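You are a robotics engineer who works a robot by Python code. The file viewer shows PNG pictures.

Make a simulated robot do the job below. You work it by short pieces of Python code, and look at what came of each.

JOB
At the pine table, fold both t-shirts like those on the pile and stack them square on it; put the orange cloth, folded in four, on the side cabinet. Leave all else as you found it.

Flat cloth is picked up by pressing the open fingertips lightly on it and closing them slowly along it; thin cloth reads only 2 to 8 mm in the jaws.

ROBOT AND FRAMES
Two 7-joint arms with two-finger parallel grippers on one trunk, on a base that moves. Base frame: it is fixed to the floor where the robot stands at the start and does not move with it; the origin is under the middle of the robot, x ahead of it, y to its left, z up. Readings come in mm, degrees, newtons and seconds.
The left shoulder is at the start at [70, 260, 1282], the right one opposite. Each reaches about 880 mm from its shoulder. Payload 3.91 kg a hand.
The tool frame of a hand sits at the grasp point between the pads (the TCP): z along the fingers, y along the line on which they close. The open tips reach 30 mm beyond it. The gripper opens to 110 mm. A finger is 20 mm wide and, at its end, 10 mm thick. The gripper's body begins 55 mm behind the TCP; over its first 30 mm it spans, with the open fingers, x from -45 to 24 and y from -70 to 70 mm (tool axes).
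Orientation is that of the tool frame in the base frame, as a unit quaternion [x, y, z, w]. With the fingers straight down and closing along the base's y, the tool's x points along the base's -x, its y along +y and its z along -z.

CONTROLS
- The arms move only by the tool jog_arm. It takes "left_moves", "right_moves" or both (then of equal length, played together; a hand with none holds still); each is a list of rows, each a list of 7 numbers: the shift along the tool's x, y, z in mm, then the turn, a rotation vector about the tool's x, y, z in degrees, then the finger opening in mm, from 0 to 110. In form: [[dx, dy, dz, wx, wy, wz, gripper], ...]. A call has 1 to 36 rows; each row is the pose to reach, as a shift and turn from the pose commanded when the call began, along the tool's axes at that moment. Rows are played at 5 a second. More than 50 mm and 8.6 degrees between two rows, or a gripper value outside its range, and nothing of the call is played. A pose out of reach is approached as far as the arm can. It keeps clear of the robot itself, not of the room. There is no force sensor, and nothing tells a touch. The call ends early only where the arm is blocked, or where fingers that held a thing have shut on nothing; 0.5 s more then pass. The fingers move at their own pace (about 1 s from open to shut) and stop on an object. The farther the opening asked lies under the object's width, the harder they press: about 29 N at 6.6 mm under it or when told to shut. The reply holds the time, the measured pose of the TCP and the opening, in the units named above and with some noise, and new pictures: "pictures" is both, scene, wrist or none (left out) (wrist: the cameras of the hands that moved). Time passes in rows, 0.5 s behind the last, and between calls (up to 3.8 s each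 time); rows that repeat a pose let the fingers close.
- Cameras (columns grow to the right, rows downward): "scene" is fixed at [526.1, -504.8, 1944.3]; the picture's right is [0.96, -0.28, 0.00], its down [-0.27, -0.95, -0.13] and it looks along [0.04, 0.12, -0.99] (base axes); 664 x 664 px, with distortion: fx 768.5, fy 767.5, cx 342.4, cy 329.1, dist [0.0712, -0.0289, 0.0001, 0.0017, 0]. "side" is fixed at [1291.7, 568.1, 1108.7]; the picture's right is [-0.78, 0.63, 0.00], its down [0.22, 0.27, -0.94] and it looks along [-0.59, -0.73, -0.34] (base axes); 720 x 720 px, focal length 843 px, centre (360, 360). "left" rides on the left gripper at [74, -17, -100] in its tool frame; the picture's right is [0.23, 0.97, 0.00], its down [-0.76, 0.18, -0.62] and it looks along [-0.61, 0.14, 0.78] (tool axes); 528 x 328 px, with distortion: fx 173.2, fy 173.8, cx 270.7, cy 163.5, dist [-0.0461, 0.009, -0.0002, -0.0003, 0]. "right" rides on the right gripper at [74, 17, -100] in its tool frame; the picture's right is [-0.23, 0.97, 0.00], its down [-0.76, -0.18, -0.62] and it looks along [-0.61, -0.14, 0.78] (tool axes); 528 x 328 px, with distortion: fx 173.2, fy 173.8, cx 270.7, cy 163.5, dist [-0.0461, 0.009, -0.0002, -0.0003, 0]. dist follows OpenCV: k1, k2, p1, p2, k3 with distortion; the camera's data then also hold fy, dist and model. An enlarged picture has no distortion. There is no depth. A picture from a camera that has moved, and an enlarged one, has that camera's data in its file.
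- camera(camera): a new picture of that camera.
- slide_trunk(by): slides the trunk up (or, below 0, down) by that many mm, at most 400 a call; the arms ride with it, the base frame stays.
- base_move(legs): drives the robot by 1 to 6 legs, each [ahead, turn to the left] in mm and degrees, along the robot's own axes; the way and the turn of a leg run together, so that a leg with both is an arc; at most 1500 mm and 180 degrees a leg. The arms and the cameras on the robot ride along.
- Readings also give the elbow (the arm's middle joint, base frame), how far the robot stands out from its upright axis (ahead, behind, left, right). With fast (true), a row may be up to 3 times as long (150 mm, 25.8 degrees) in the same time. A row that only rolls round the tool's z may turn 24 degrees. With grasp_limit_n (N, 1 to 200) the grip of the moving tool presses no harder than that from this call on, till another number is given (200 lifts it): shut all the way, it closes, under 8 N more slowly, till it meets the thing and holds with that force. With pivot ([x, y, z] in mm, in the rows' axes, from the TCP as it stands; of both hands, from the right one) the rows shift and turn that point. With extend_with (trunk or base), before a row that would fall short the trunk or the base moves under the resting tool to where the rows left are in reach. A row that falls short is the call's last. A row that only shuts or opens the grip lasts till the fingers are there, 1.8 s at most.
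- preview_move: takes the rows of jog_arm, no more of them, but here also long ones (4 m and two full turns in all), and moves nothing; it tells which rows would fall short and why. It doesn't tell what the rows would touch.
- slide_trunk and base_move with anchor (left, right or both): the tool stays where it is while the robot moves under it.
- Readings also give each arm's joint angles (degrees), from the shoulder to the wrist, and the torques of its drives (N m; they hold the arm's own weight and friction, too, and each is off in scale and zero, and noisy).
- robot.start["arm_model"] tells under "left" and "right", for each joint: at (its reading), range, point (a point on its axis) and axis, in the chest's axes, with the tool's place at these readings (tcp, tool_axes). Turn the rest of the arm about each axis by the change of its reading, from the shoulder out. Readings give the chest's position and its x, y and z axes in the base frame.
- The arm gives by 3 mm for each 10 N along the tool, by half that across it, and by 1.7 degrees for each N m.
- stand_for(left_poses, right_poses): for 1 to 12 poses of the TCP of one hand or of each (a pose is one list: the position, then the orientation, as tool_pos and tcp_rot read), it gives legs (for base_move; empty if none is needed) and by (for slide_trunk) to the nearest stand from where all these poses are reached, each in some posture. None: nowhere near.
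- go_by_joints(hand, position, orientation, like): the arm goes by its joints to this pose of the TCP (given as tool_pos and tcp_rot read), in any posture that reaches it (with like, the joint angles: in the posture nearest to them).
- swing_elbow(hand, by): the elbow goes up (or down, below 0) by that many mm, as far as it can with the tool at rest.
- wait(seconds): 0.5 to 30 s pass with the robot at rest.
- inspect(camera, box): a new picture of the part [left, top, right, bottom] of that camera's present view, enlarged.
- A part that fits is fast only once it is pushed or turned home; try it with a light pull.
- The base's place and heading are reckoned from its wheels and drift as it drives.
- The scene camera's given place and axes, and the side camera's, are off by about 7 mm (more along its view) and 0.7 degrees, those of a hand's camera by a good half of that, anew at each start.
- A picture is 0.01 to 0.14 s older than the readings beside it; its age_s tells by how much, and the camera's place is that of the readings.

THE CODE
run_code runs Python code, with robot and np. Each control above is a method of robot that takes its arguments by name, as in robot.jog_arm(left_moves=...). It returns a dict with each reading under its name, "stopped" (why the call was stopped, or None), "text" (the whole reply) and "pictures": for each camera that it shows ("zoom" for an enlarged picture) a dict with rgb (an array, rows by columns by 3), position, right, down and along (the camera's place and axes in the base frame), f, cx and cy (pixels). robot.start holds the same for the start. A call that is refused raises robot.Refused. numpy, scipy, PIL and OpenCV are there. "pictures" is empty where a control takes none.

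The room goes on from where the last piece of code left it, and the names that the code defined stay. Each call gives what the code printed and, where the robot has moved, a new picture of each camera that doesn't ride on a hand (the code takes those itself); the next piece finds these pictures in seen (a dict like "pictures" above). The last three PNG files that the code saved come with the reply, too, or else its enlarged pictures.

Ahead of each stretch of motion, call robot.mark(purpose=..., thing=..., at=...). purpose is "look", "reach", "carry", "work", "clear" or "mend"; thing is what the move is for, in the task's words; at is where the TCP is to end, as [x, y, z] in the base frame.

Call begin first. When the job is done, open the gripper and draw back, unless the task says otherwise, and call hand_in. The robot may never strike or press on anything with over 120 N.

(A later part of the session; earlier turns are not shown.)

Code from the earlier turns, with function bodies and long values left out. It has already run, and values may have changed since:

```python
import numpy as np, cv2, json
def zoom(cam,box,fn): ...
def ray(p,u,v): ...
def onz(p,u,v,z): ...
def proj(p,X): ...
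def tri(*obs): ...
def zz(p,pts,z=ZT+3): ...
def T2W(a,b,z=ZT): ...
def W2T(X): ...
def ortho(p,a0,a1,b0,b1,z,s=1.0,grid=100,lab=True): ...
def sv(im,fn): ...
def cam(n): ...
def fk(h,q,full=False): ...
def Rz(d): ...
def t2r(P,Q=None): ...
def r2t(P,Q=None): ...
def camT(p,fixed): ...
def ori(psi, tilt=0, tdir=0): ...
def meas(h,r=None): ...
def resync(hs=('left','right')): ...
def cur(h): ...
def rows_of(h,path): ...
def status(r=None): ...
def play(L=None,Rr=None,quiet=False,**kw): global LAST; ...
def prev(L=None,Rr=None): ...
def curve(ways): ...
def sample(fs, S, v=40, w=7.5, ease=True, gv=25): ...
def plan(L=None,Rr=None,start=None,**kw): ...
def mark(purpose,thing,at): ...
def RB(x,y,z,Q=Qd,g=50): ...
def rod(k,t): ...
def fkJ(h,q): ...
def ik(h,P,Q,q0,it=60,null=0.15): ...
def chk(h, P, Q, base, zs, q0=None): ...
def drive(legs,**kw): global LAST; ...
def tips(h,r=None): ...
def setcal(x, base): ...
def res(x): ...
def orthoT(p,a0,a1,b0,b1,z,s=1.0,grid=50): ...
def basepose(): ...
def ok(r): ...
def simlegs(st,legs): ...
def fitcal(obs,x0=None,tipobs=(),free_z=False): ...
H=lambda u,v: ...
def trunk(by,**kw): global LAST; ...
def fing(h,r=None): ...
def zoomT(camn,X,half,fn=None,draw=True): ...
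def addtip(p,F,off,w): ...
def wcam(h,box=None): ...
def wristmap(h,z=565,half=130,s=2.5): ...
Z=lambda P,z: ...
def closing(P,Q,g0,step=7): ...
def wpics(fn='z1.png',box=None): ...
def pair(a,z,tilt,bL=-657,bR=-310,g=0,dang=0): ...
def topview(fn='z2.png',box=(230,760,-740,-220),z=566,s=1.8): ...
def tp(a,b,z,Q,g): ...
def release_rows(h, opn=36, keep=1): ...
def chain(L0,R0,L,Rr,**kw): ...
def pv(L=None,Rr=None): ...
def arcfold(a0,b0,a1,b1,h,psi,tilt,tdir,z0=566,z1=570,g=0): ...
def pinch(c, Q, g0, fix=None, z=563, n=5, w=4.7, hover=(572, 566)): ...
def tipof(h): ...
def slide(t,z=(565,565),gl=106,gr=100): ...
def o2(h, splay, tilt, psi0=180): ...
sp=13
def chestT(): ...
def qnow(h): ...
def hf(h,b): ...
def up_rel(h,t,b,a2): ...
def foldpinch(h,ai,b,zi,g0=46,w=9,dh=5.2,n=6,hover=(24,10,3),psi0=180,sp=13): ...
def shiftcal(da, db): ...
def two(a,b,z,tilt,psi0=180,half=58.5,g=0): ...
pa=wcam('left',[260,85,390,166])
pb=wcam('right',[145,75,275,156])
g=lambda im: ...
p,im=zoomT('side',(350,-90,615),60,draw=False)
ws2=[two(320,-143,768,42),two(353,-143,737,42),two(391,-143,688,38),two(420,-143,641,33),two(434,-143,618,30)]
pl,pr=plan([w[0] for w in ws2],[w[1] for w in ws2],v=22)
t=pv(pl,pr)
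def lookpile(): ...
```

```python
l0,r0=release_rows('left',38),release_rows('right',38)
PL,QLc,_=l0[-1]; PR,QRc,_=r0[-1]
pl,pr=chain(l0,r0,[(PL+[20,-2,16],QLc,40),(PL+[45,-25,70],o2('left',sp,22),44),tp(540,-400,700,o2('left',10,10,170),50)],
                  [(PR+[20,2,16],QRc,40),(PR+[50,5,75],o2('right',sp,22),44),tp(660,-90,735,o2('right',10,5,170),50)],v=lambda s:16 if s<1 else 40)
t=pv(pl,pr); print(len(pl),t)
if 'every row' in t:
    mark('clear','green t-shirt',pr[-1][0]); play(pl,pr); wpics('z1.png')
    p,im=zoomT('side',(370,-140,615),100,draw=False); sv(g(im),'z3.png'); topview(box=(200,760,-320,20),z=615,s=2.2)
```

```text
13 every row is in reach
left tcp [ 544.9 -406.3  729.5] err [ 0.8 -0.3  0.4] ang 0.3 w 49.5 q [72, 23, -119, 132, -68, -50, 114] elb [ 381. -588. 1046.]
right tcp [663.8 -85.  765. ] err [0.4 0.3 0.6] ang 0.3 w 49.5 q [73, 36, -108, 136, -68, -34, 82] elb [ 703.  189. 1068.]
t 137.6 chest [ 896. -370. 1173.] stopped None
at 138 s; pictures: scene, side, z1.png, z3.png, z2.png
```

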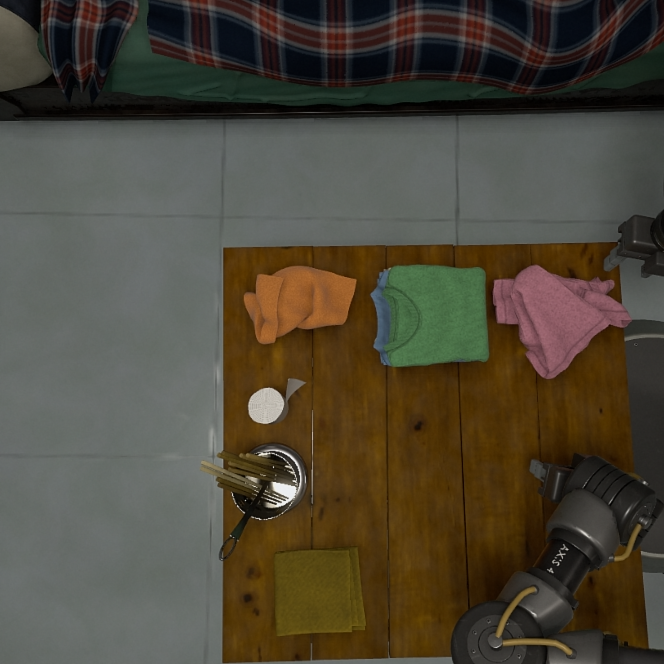

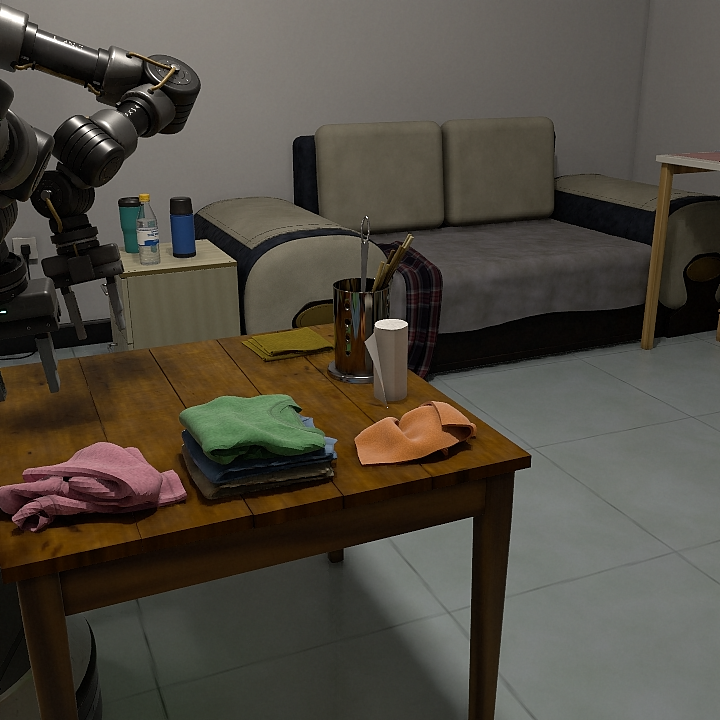

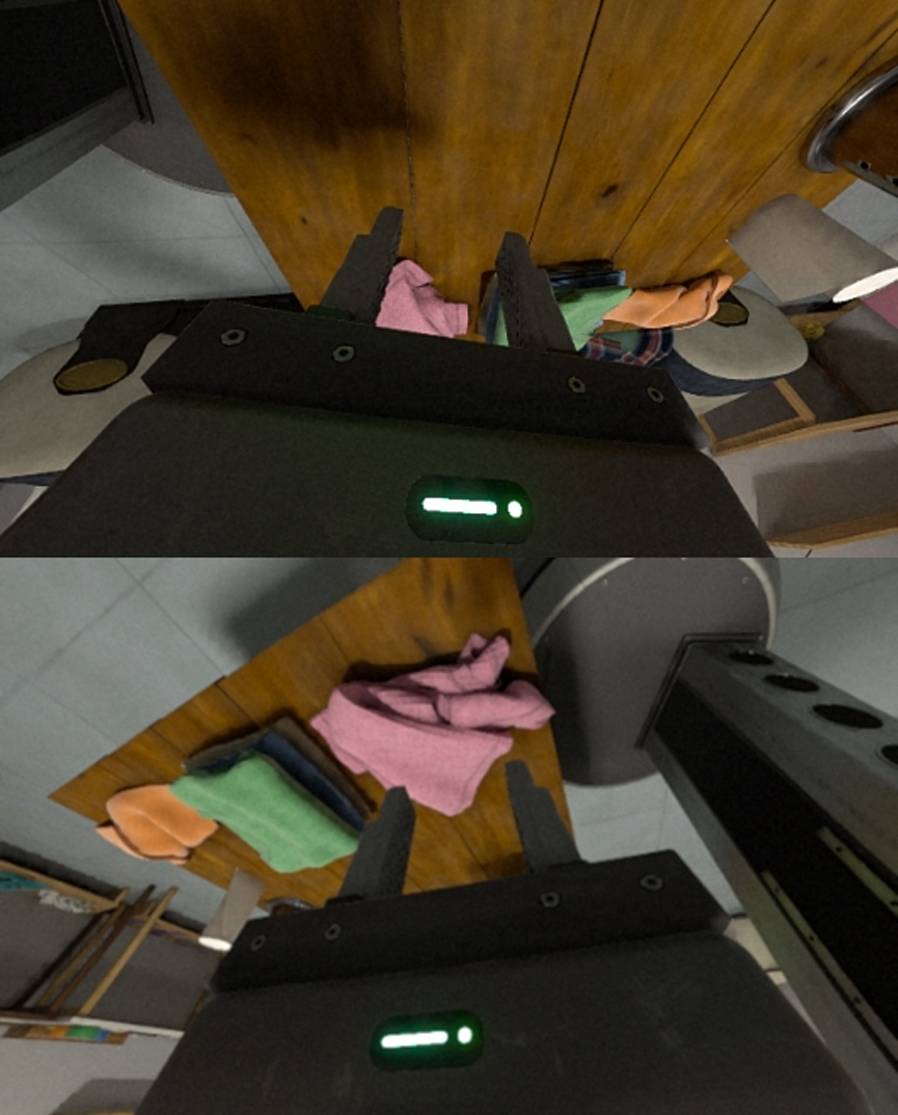

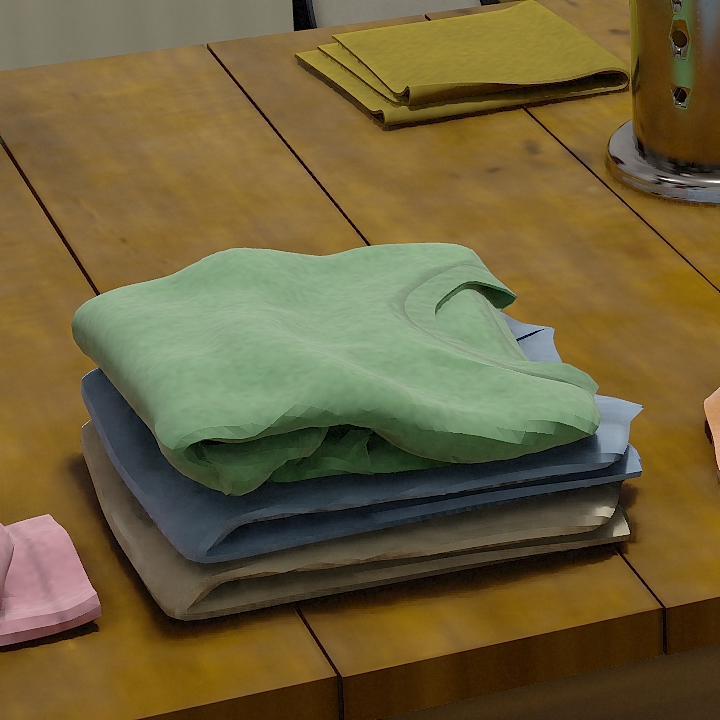

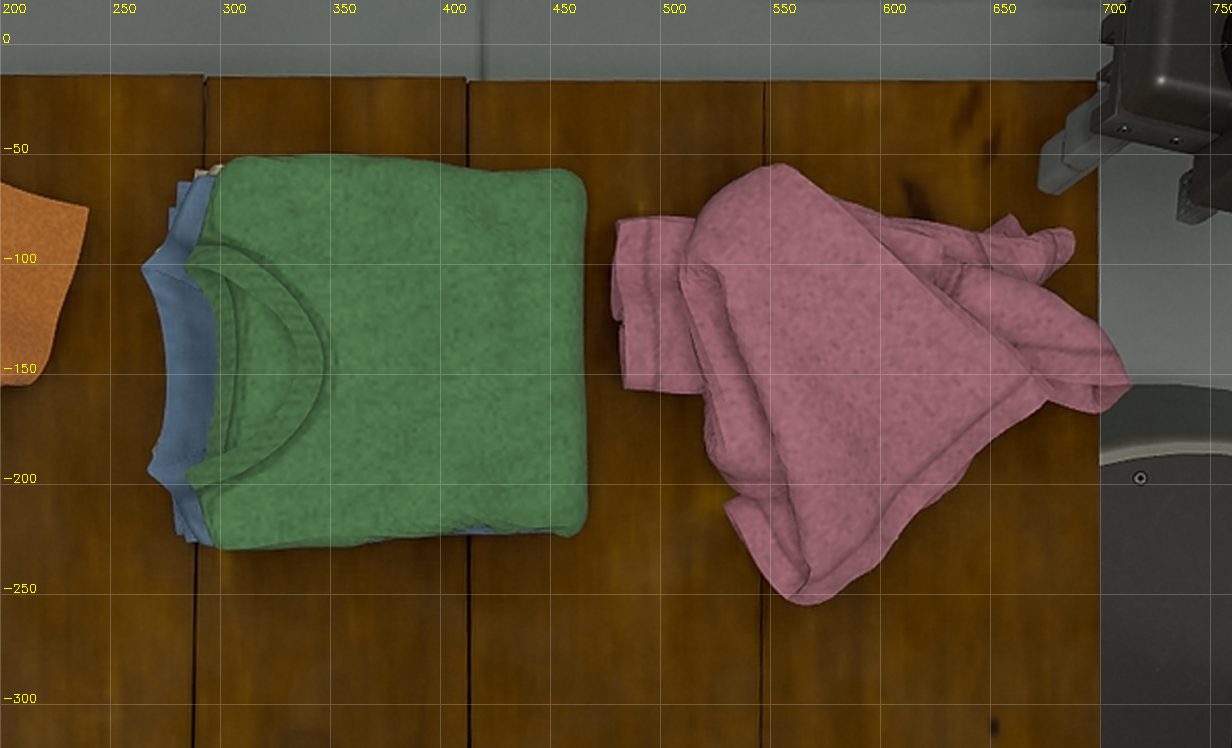

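```python
pw=wcam('right',[170,25,340,160]); sv(cv2.resize(g(pw['rgb']),None,fx=2.5,fy=2.5,interpolation=cv2.INTER_CUBIC),'z1.png')
psc,im=zoomT('scene',(610,-145,600),72,draw=False); sv(cv2.resize(g(im),None,fx=1.6,fy=1.6,interpolation=cv2.INTER_CUBIC),'z2.png')
psd,im=zoomT('side',(620,-130,590),95,draw=False); sv(cv2.resize(g(im),None,fx=1.6,fy=1.6,interpolation=cv2.INTER_CUBIC),'z3.png')
print(pw['rgb'].shape)
```

```text
(328, 528, 3)
at 138 s; pictures: z1.png, z2.png, z3.png
```

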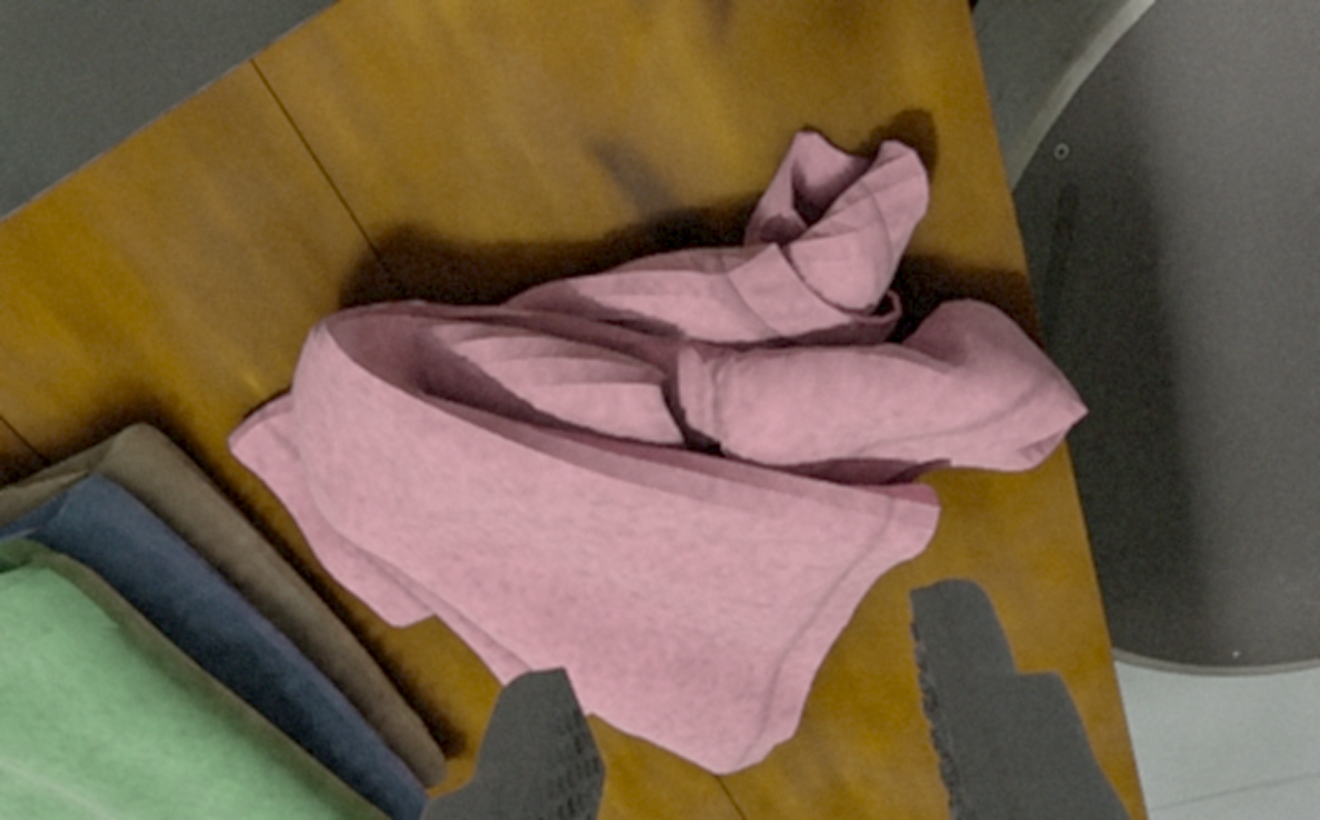

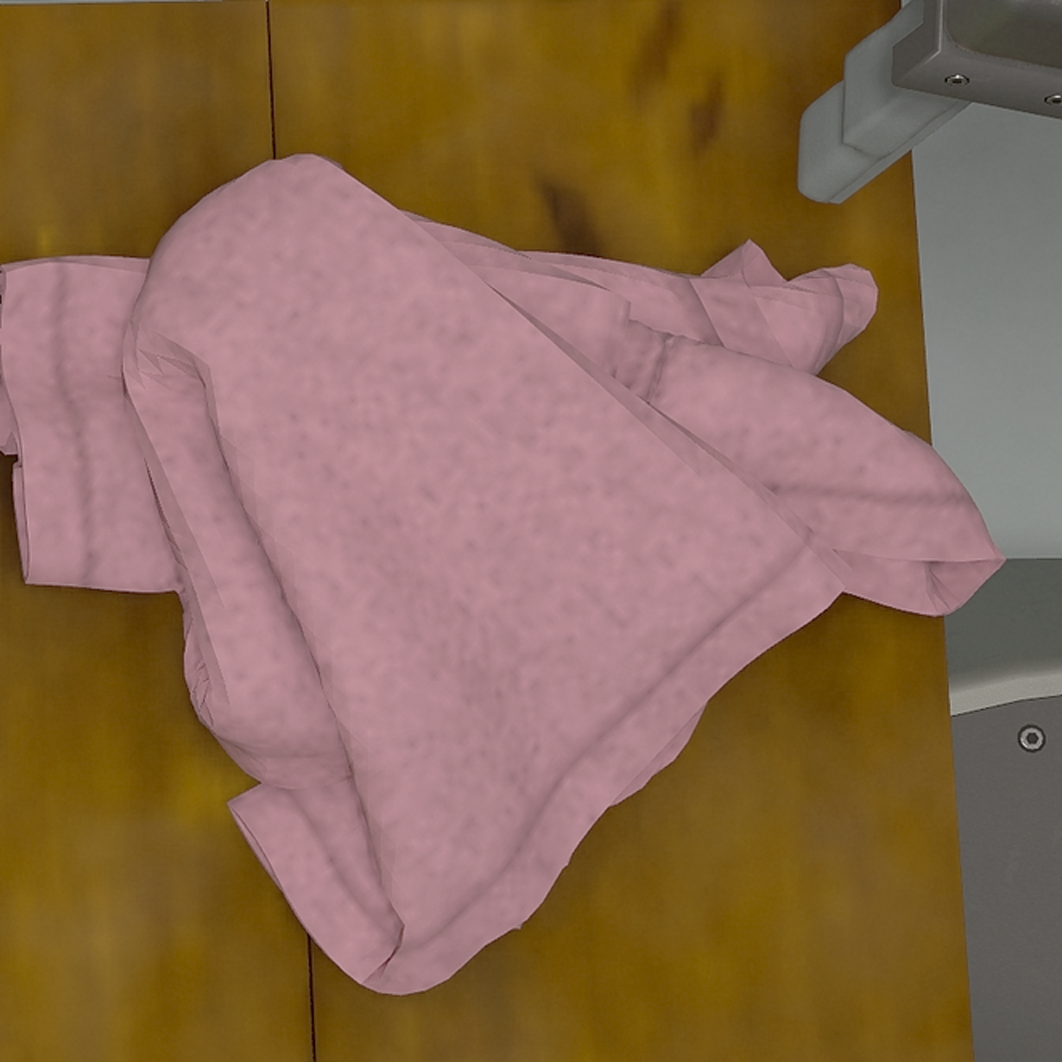

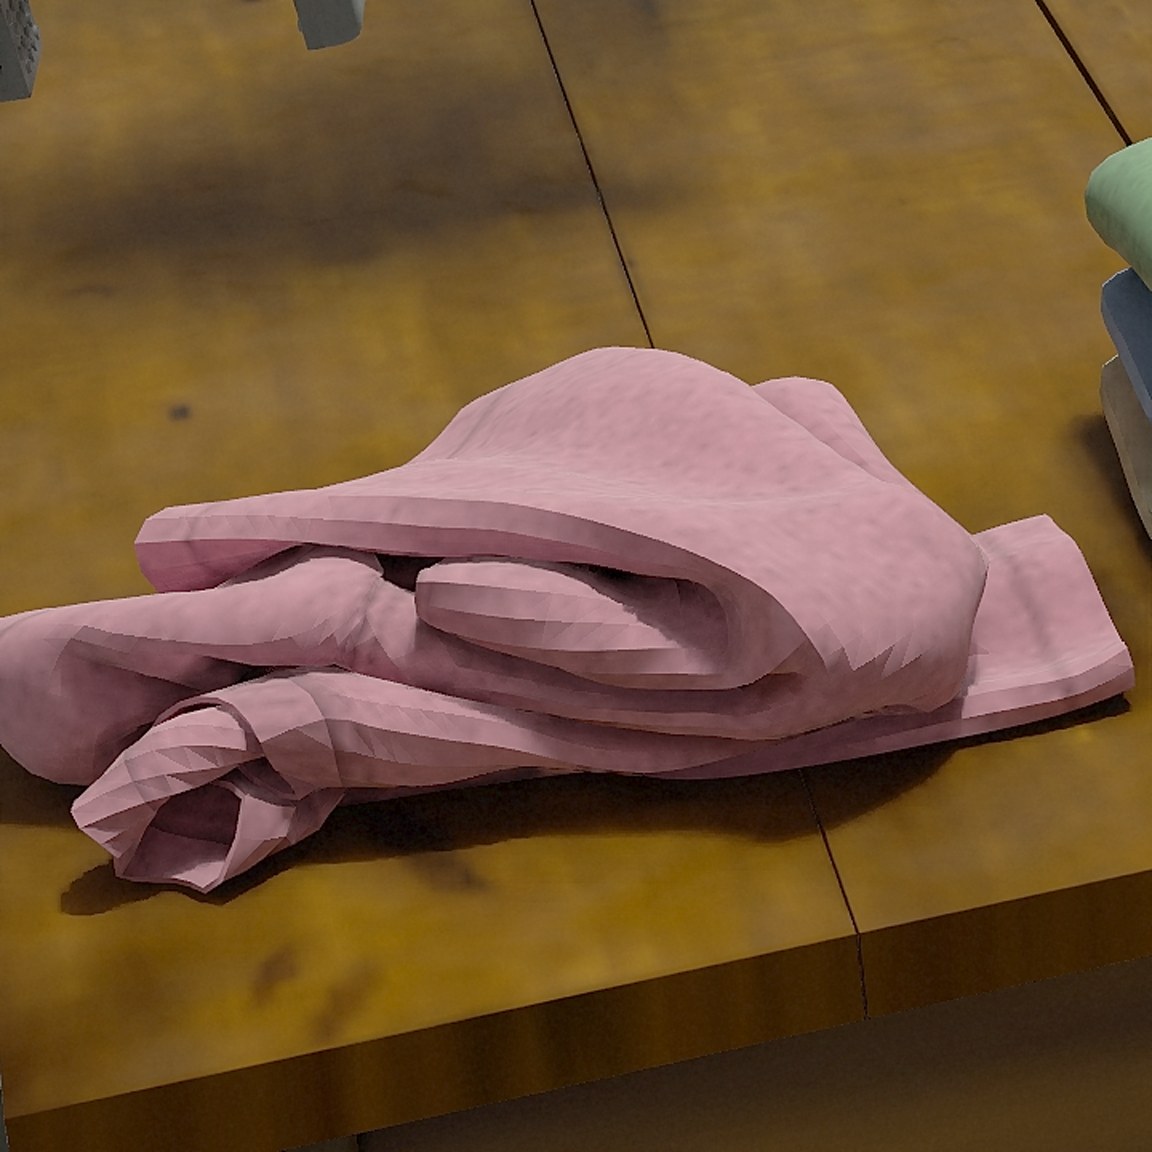

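```python
print('W cuff N corner',tri((psc,2/1.6,268/1.6),(psd,1133/1.6,668/1.6)),'S corner',tri((psc,27/1.6,582/1.6),(psd,1046/1.6,516/1.6)))
print('hem corner',tri((psc,843/1.6,590/1.6),(pw,938/2.5,512/2.5)),'E tip',tri((psc,1005/1.6,560/1.6),(pw,1087/2.5,411/2.5)),'E cuff S',tri((psc,945/1.6,614/1.6),(pw,1020/2.5,470/2.5)))
print('collar',tri((psc,750/1.6,241/1.6),(psd,207/1.6,890/1.6)),tri((psc,878/1.6,290/1.6),(psd,73/1.6,810/1.6)))
mark('reach','pink t-shirt',(699,-141,620))
drive([[0,-11.5]]); status()
pa,i1=zoomT('scene',tipof('left'),45); sv(i1,'z1.png')
ims=[orthoT(p,400,760,-420,30,563,1.3,50) for p in (wcam('left'),wcam('right'),camT(cam('scene'),True))]
sv(np.hstack(ims),'z3.png')
```

```text
W cuff N corner (array([490.7, -72.3, 569.7]), [0.2, 0.2]) S corner (array([ 493.2, -150.2,  569.2]), [0.2, 0.2])
hem corner (array([ 681.3, -158.1,  595.7]), [2.0, 2.0]) E tip (array([ 724.6, -150.2,  584.5]), [2.2, 2.2]) E cuff S (array([ 706.9, -161.9,  584.6]), [4.7, 4.7])
collar (array([677.3, -67.6, 564. ]), [0.6, 0.6]) (array([700.9, -83.2, 579.6]), [1.0, 1.0])
base [ 895. -373.   -5.] 147.87457529540524 stands [490.0, 280.0, 460.0, 530.0] None
left tcp [ 544.1 -335.5  729. ] err [0. 0. 0.] ang 0.0 w 49.5 q [72, 24, -119, 132, -67, -50, 113] elb [ 347. -482. 1046.]
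right tcp [725.3 -44.7 764.9] err [0. 0. 0.] ang 0.0 w 49.5 q [73, 36, -108, 135, -68, -34, 82] elb [ 820.  217. 1068.]
t 138.9 chest [ 896. -371. 1173.] stopped None
at 139 s; pictures: scene, side, z1.png, z3.png
```

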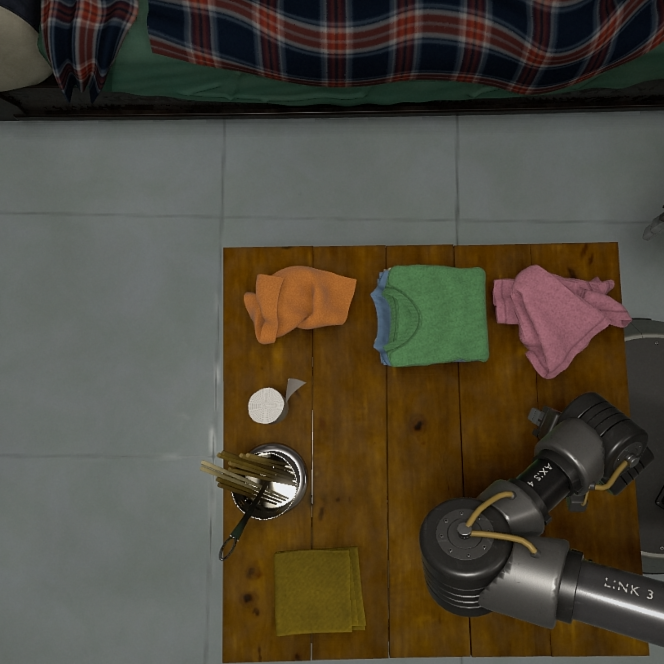

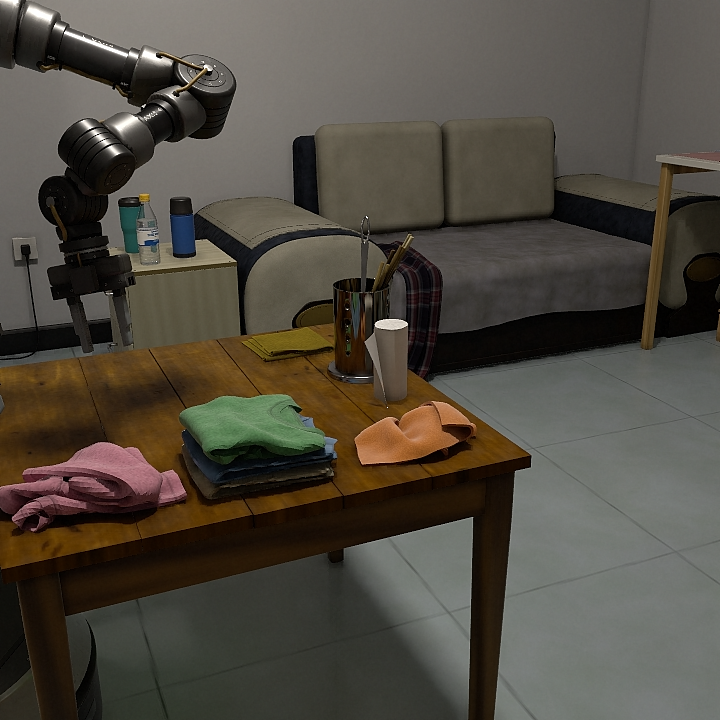

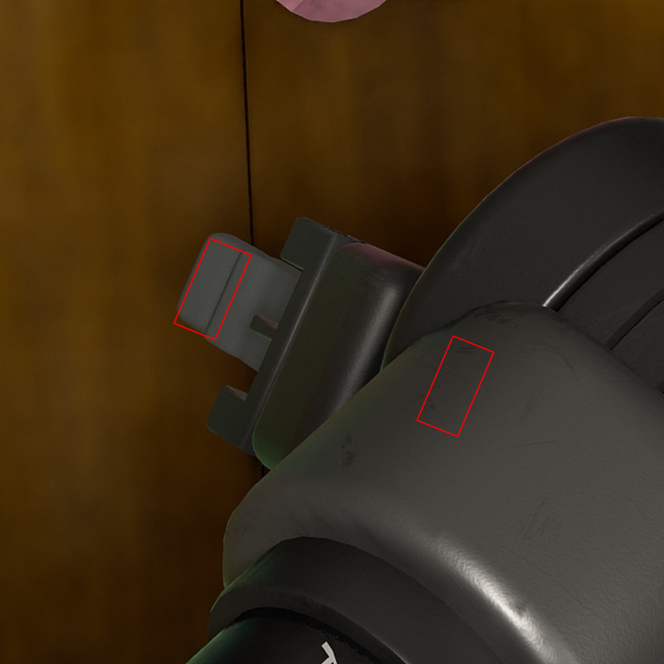

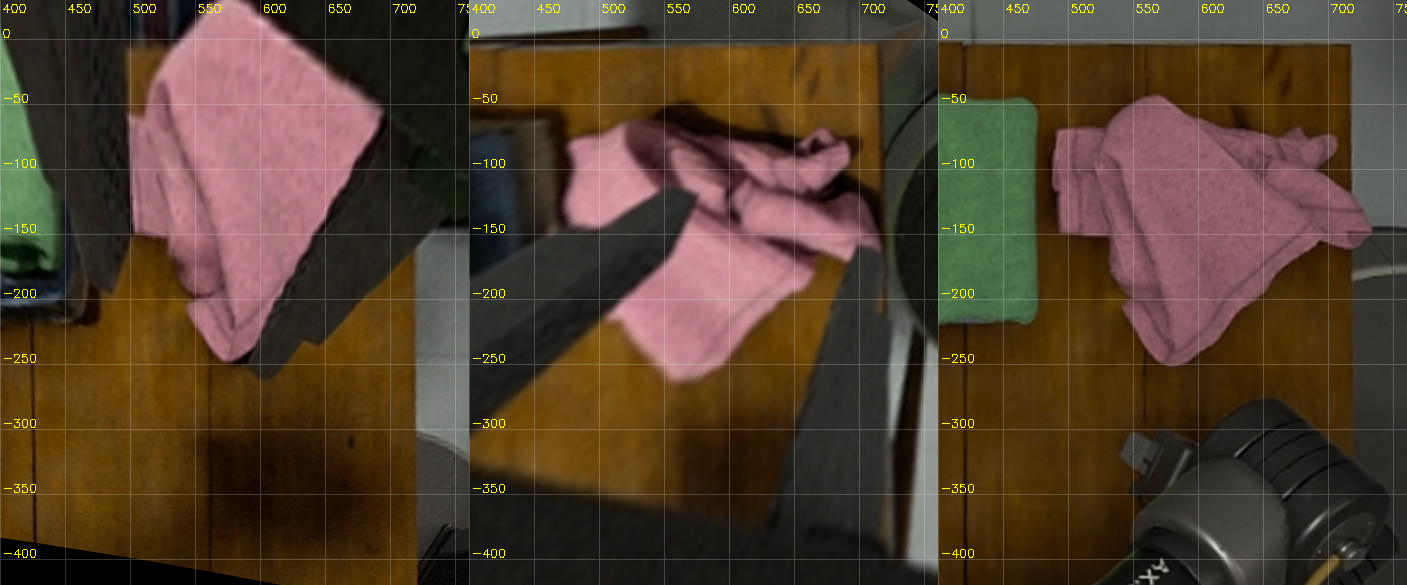

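```python
def tryplay(cands,purpose,thing,extra=None,**kw):
    for i,(pl,pr) in enumerate(cands):
        l2,r2=(pl,pr) if extra is None else extra(pl,pr)
        t=pv(l2,r2); print(i,len(pl or pr),t[:170])
        if 'every row' in t:
            mark(purpose,thing,(pr or pl)[-1][0]); return play(pl,pr,**kw)
    print('NOTHING PLAYED')
cands=[]
for pL,pR in [((30,),(210,)),((20,),(200,)),((45,),(225,))]:
    cands.append(plan([tp(510,-170,690,ori(pL[0],5,90),54),tp(503,-102,655,ori(0),52),tp(503,-100,600,ori(0),52)],
                      [tp(705,-110,700,ori(pR[0],5,270),54),tp(699,-139,655,ori(180),56),tp(699,-140,615,ori(180),56)],v=40))
r=tryplay(cands,'reach','pink t-shirt',extra=lambda a,b:(a+[tp(503,-100,563,ori(0),52)],b+[tp(699,-140,563,ori(180),56)]))
sv(np.hstack([wristmap('left',568),wristmap('right',582)]),'z1.png'); zoomT('side',(600,-130,600),130,'z3.png');
```

```text
0 13 every row is in reach
left tcp [503.2 -99.8 630. ] err [0.2 0.2 0. ] ang 0.2 w 52.6 q [69, -11, -121, 58, -57, -4, 16] elb [ 466. -291. 1026.]
right tcp [ 699.4 -140.1  644.3] err [ 0.4 -0.1 -0.7] ang 0.2 w 55.8 q [63, 8, -119, 109, -68, -36, 159] elb [709.  85. 988.]
t 141.9 chest [ 896. -370. 1173.] stopped None
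at 142 s; pictures: scene, side, z1.png, z3.png
```

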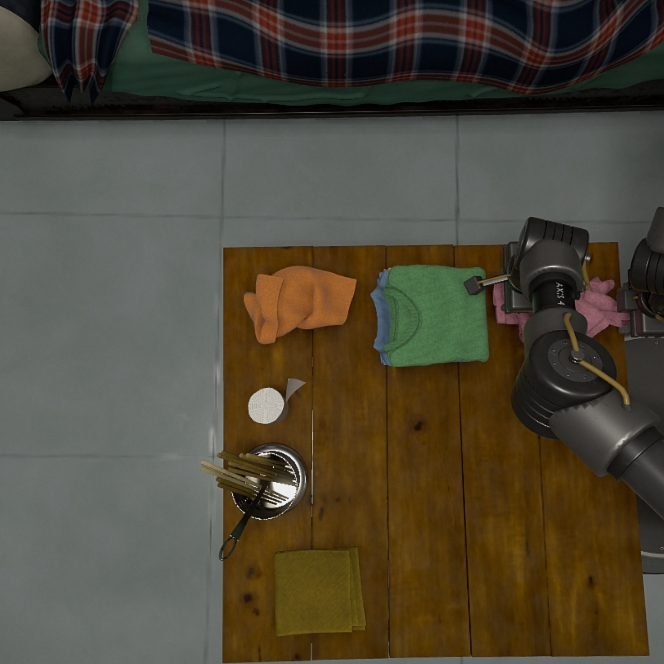

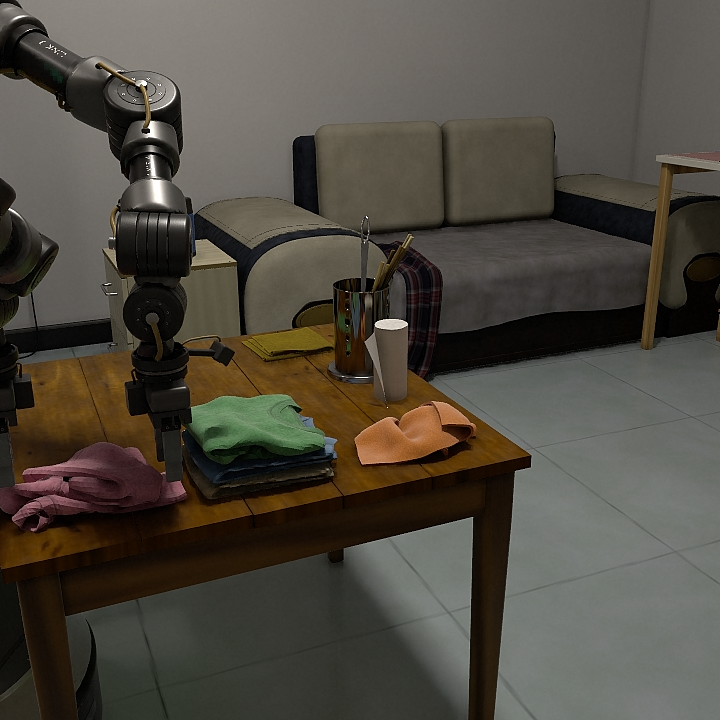

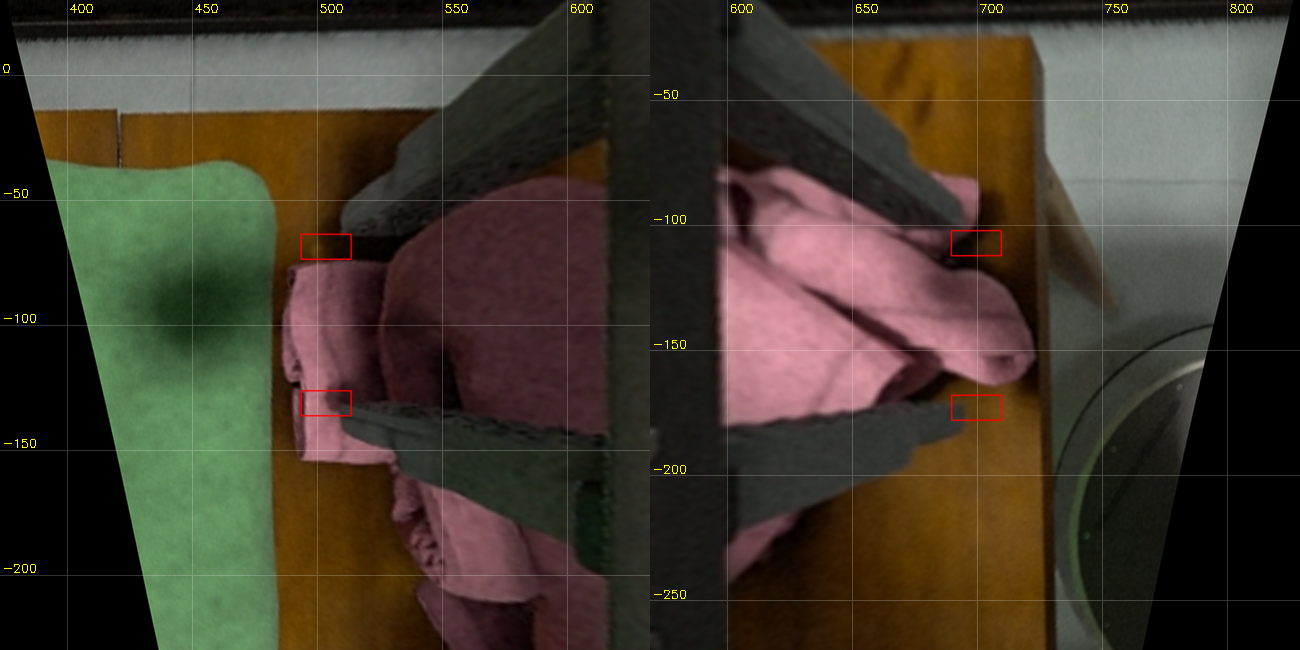

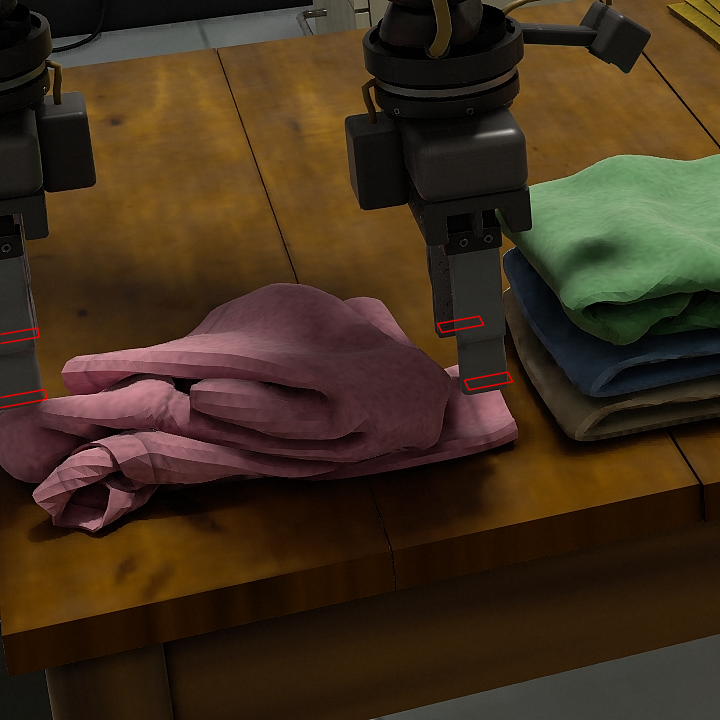

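```python
mark('work','pink t-shirt',(699,-141,594))
play(pinch((505,-105),ori(0),52,None,z=563,n=6,hover=(585,572,566)),pinch((699,-141),ori(180),56,None,z=563.6,n=6,hover=(595,576,567)))
wpics('z1.png',[130,40,410,214])
```

```text
left tcp [ 504.9 -104.7  595. ] err [-0.1  0.3  2. ] ang 0.3 w 5.1 q [64, -12, -121, 51, -55, -6, 10] elb [ 482. -295.  996.]
right tcp [ 699.4 -140.9  593.8] err [0.4 0.1 0.2] ang 0.3 w 4.3 q [58, 8, -121, 100, -60, -37, 148] elb [726.  77. 959.]
t 151.1 chest [ 897. -371. 1172.] stopped None
at 151 s; pictures: scene, side, z1.png
```

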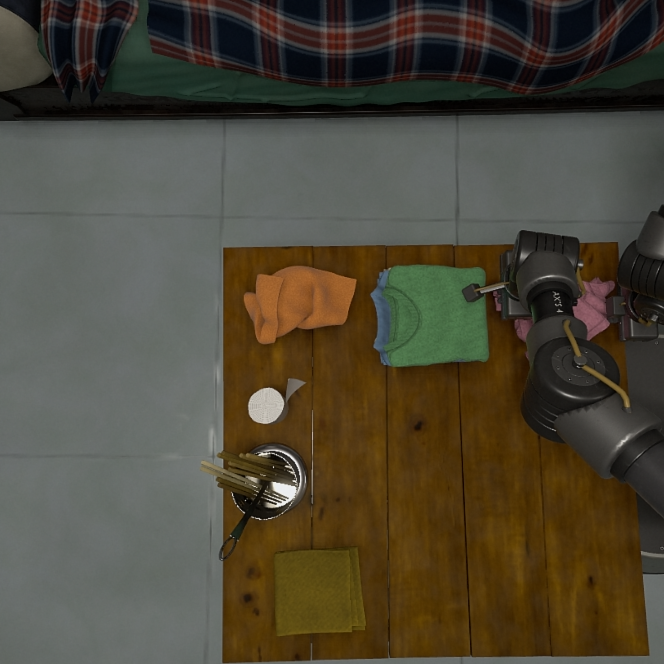

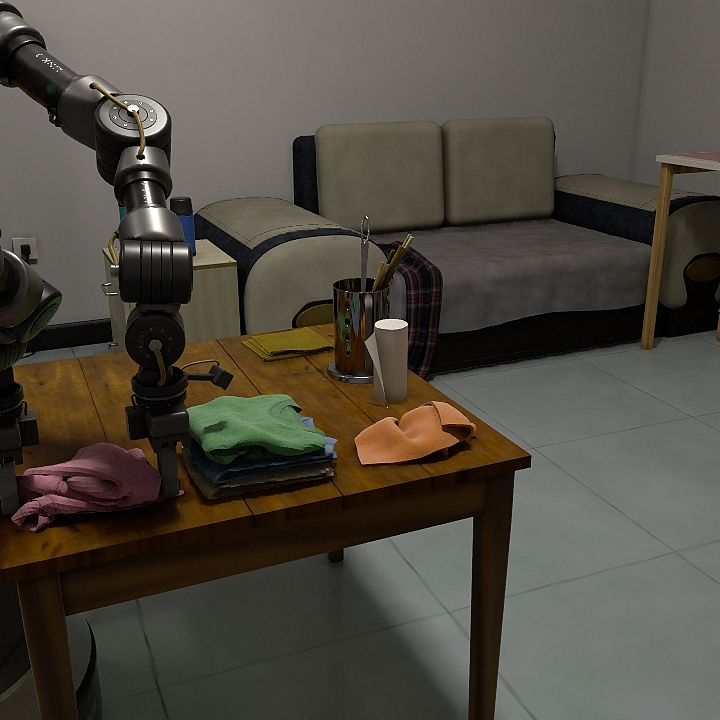

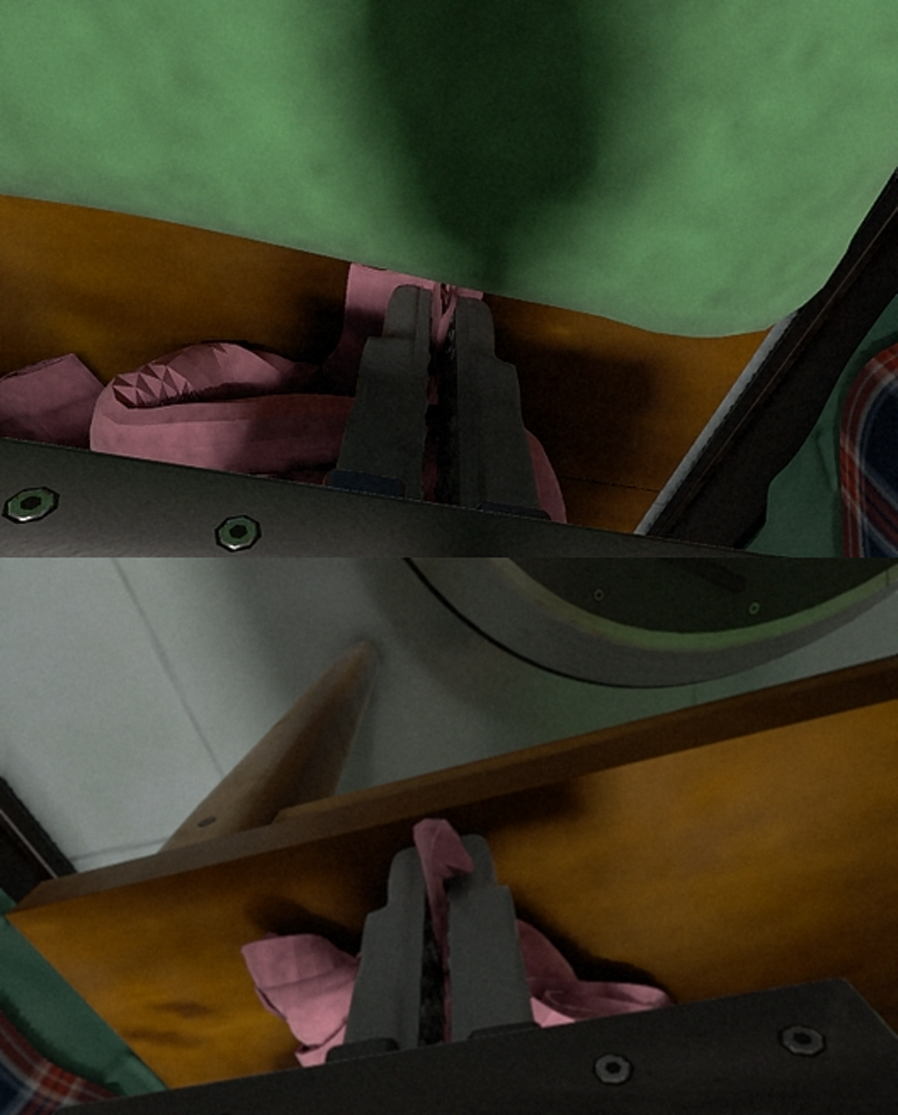

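```python
mark('work','pink t-shirt',(679,-2,1000))
trunk(170); status()
def RF(f,l):
    a,b,h=basepose(); c,s=np.cos(np.radians(h)),np.sin(np.radians(h)); return a+f*c-l*s,b+f*s+l*c
hd=basepose()[2]
cands=[]
for f,tl_,sp2 in [(400,35,20),(420,45,20),(400,25,25),(440,40,10)]:
    cands.append(plan([tp(505,-200,860,ori(28,15,80),0),tp(*RF(f,200),965,o2('left',sp2,tl_,hd),0)],[tp(700,-85,860,ori(208,15,200),0),tp(*RF(f,-200),965,o2('right',sp2,tl_,hd),0)],v=35))
tryplay(cands,'work','pink t-shirt')
wpics('z1.png'); zoomT('side',(560,-160,800),230,'z3.png',draw=False);
```

```text
left tcp [ 505.1 -104.9  761.8] err [0. 0. 0.] ang 0.0 w 4.7 q [63, -12, -121, 50, -55, -5, 10] elb [ 485. -294. 1165.]
right tcp [ 699.2 -140.1  762.9] err [0. 0. 0.] ang 0.0 w 4.3 q [58, 8, -122, 100, -59, -37, 148] elb [ 725.   76. 1130.]
t 153.7 chest [ 896. -370. 1343.] stopped None
0 13 every row is in reach
left tcp [ 457.8 -345.8  990. ] err [0.2 0.8 1.9] ang 0.5 w 4.7 q [58, 58, -94, 141, -33, -57, 38] elb [ 375. -711. 1220.]
right tcp [681.   10.2 987.9] err [-0.3  0.6 -0.2] ang 0.6 w 4.3 q [59, 58, -97, 141, -30, -57, 36] elb [ 973.  247. 1222.]
t 157.5 chest [ 896. -370. 1343.] stopped None
at 158 s; pictures: scene, side, z1.png, z3.png
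```

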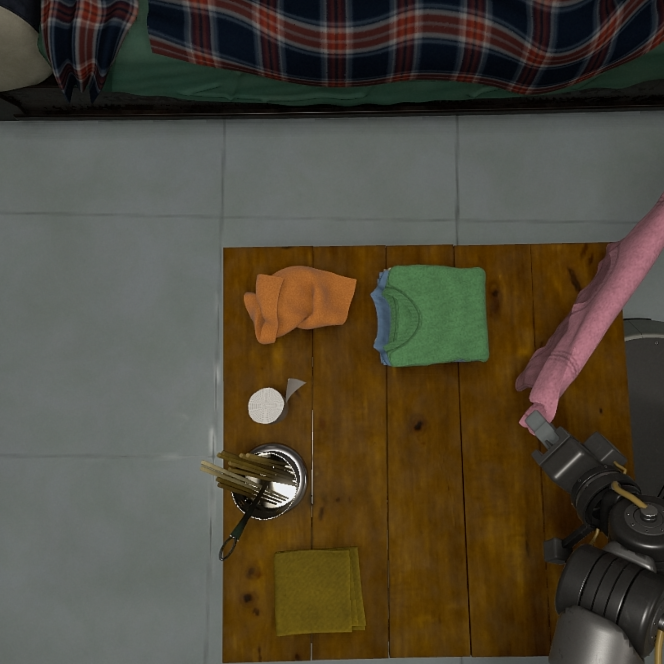

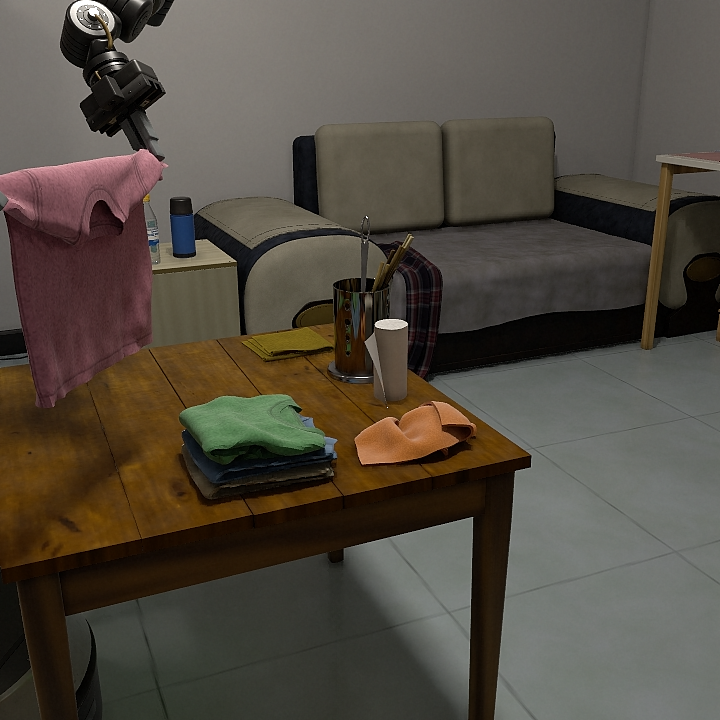

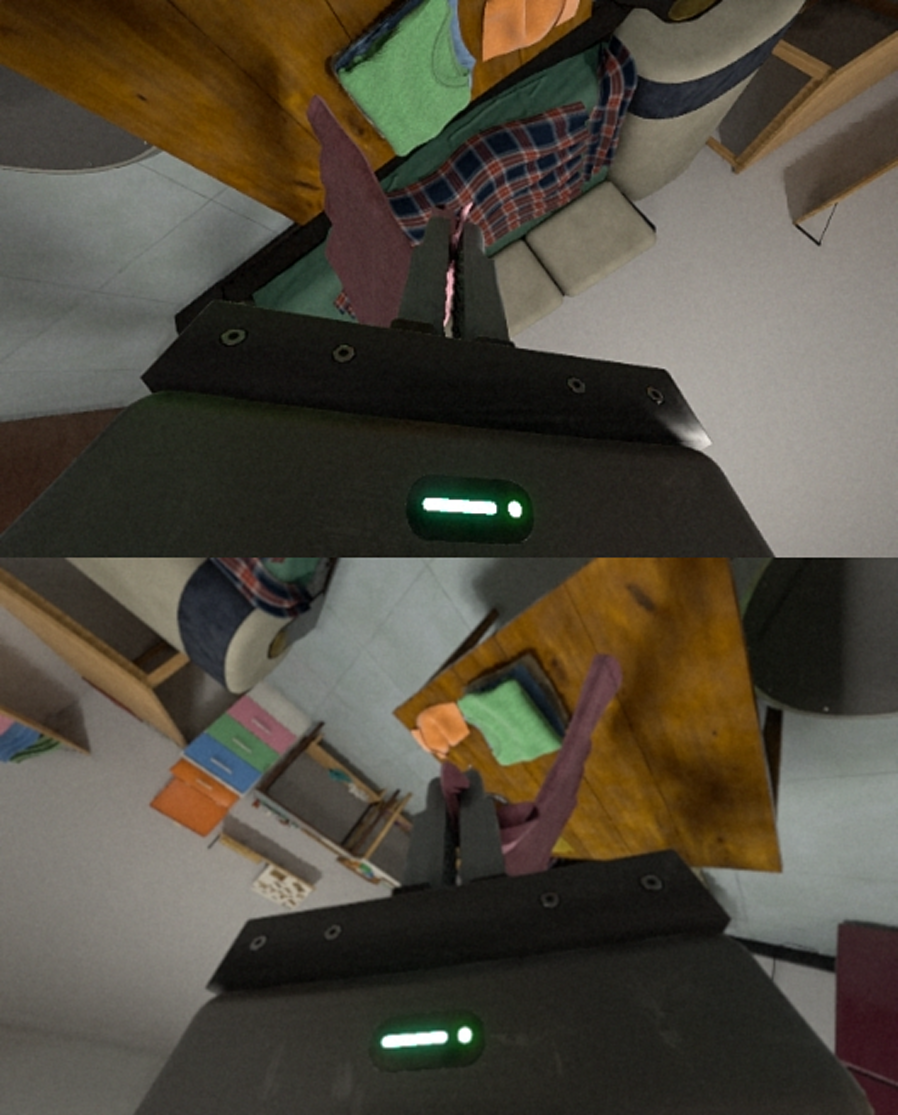

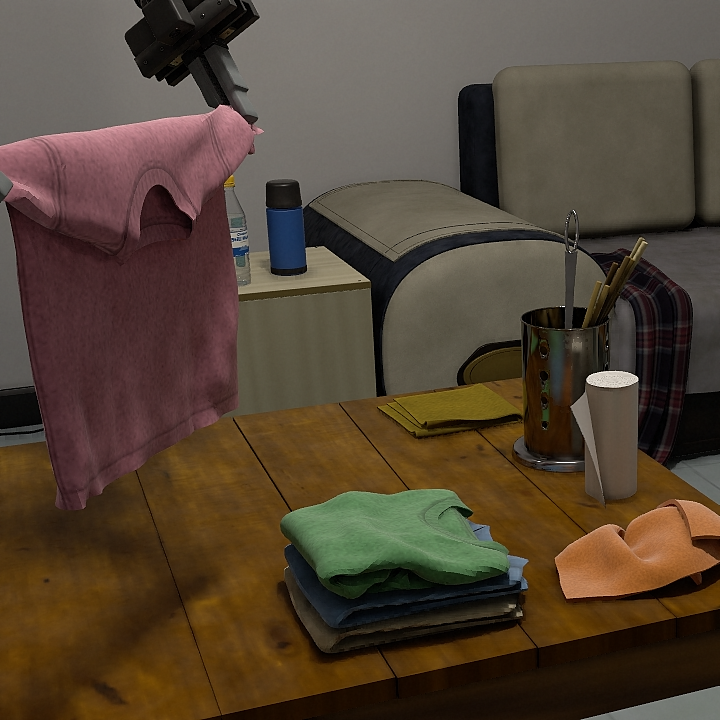

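```python
mark('carry','pink t-shirt',(560,-260,990))
drive([[0,38]]); status()
psd,im=zoomT('side',(tipof('left')+tipof('right'))/2-[0,0,150],190,'z3.png')
psc,im=zoomT('scene',(tipof('left')+tipof('right'))/2,200,'z2.png'); wpics('z1.png')
```

```text
base [ 894. -371.   -5.] 184.97457529540523 stands [410.0, 280.0, 630.0, 630.0] None
left tcp [ 532.8 -615.5  990. ] err [0. 0. 0.] ang 0.0 w 5.1 q [58, 58, -94, 141, -33, -57, 37] elb [ 688. -957. 1220.]
right tcp [ 495.2 -197.4  987.8] err [0. 0. 0.] ang 0.0 w 4.3 q [59, 57, -98, 141, -30, -58, 36] elb [ 582.  166. 1221.]
t 160.2 chest [ 896. -370. 1343.] stopped None
at 161 s; pictures: scene, side, z3.png, z2.png, z1.png
```

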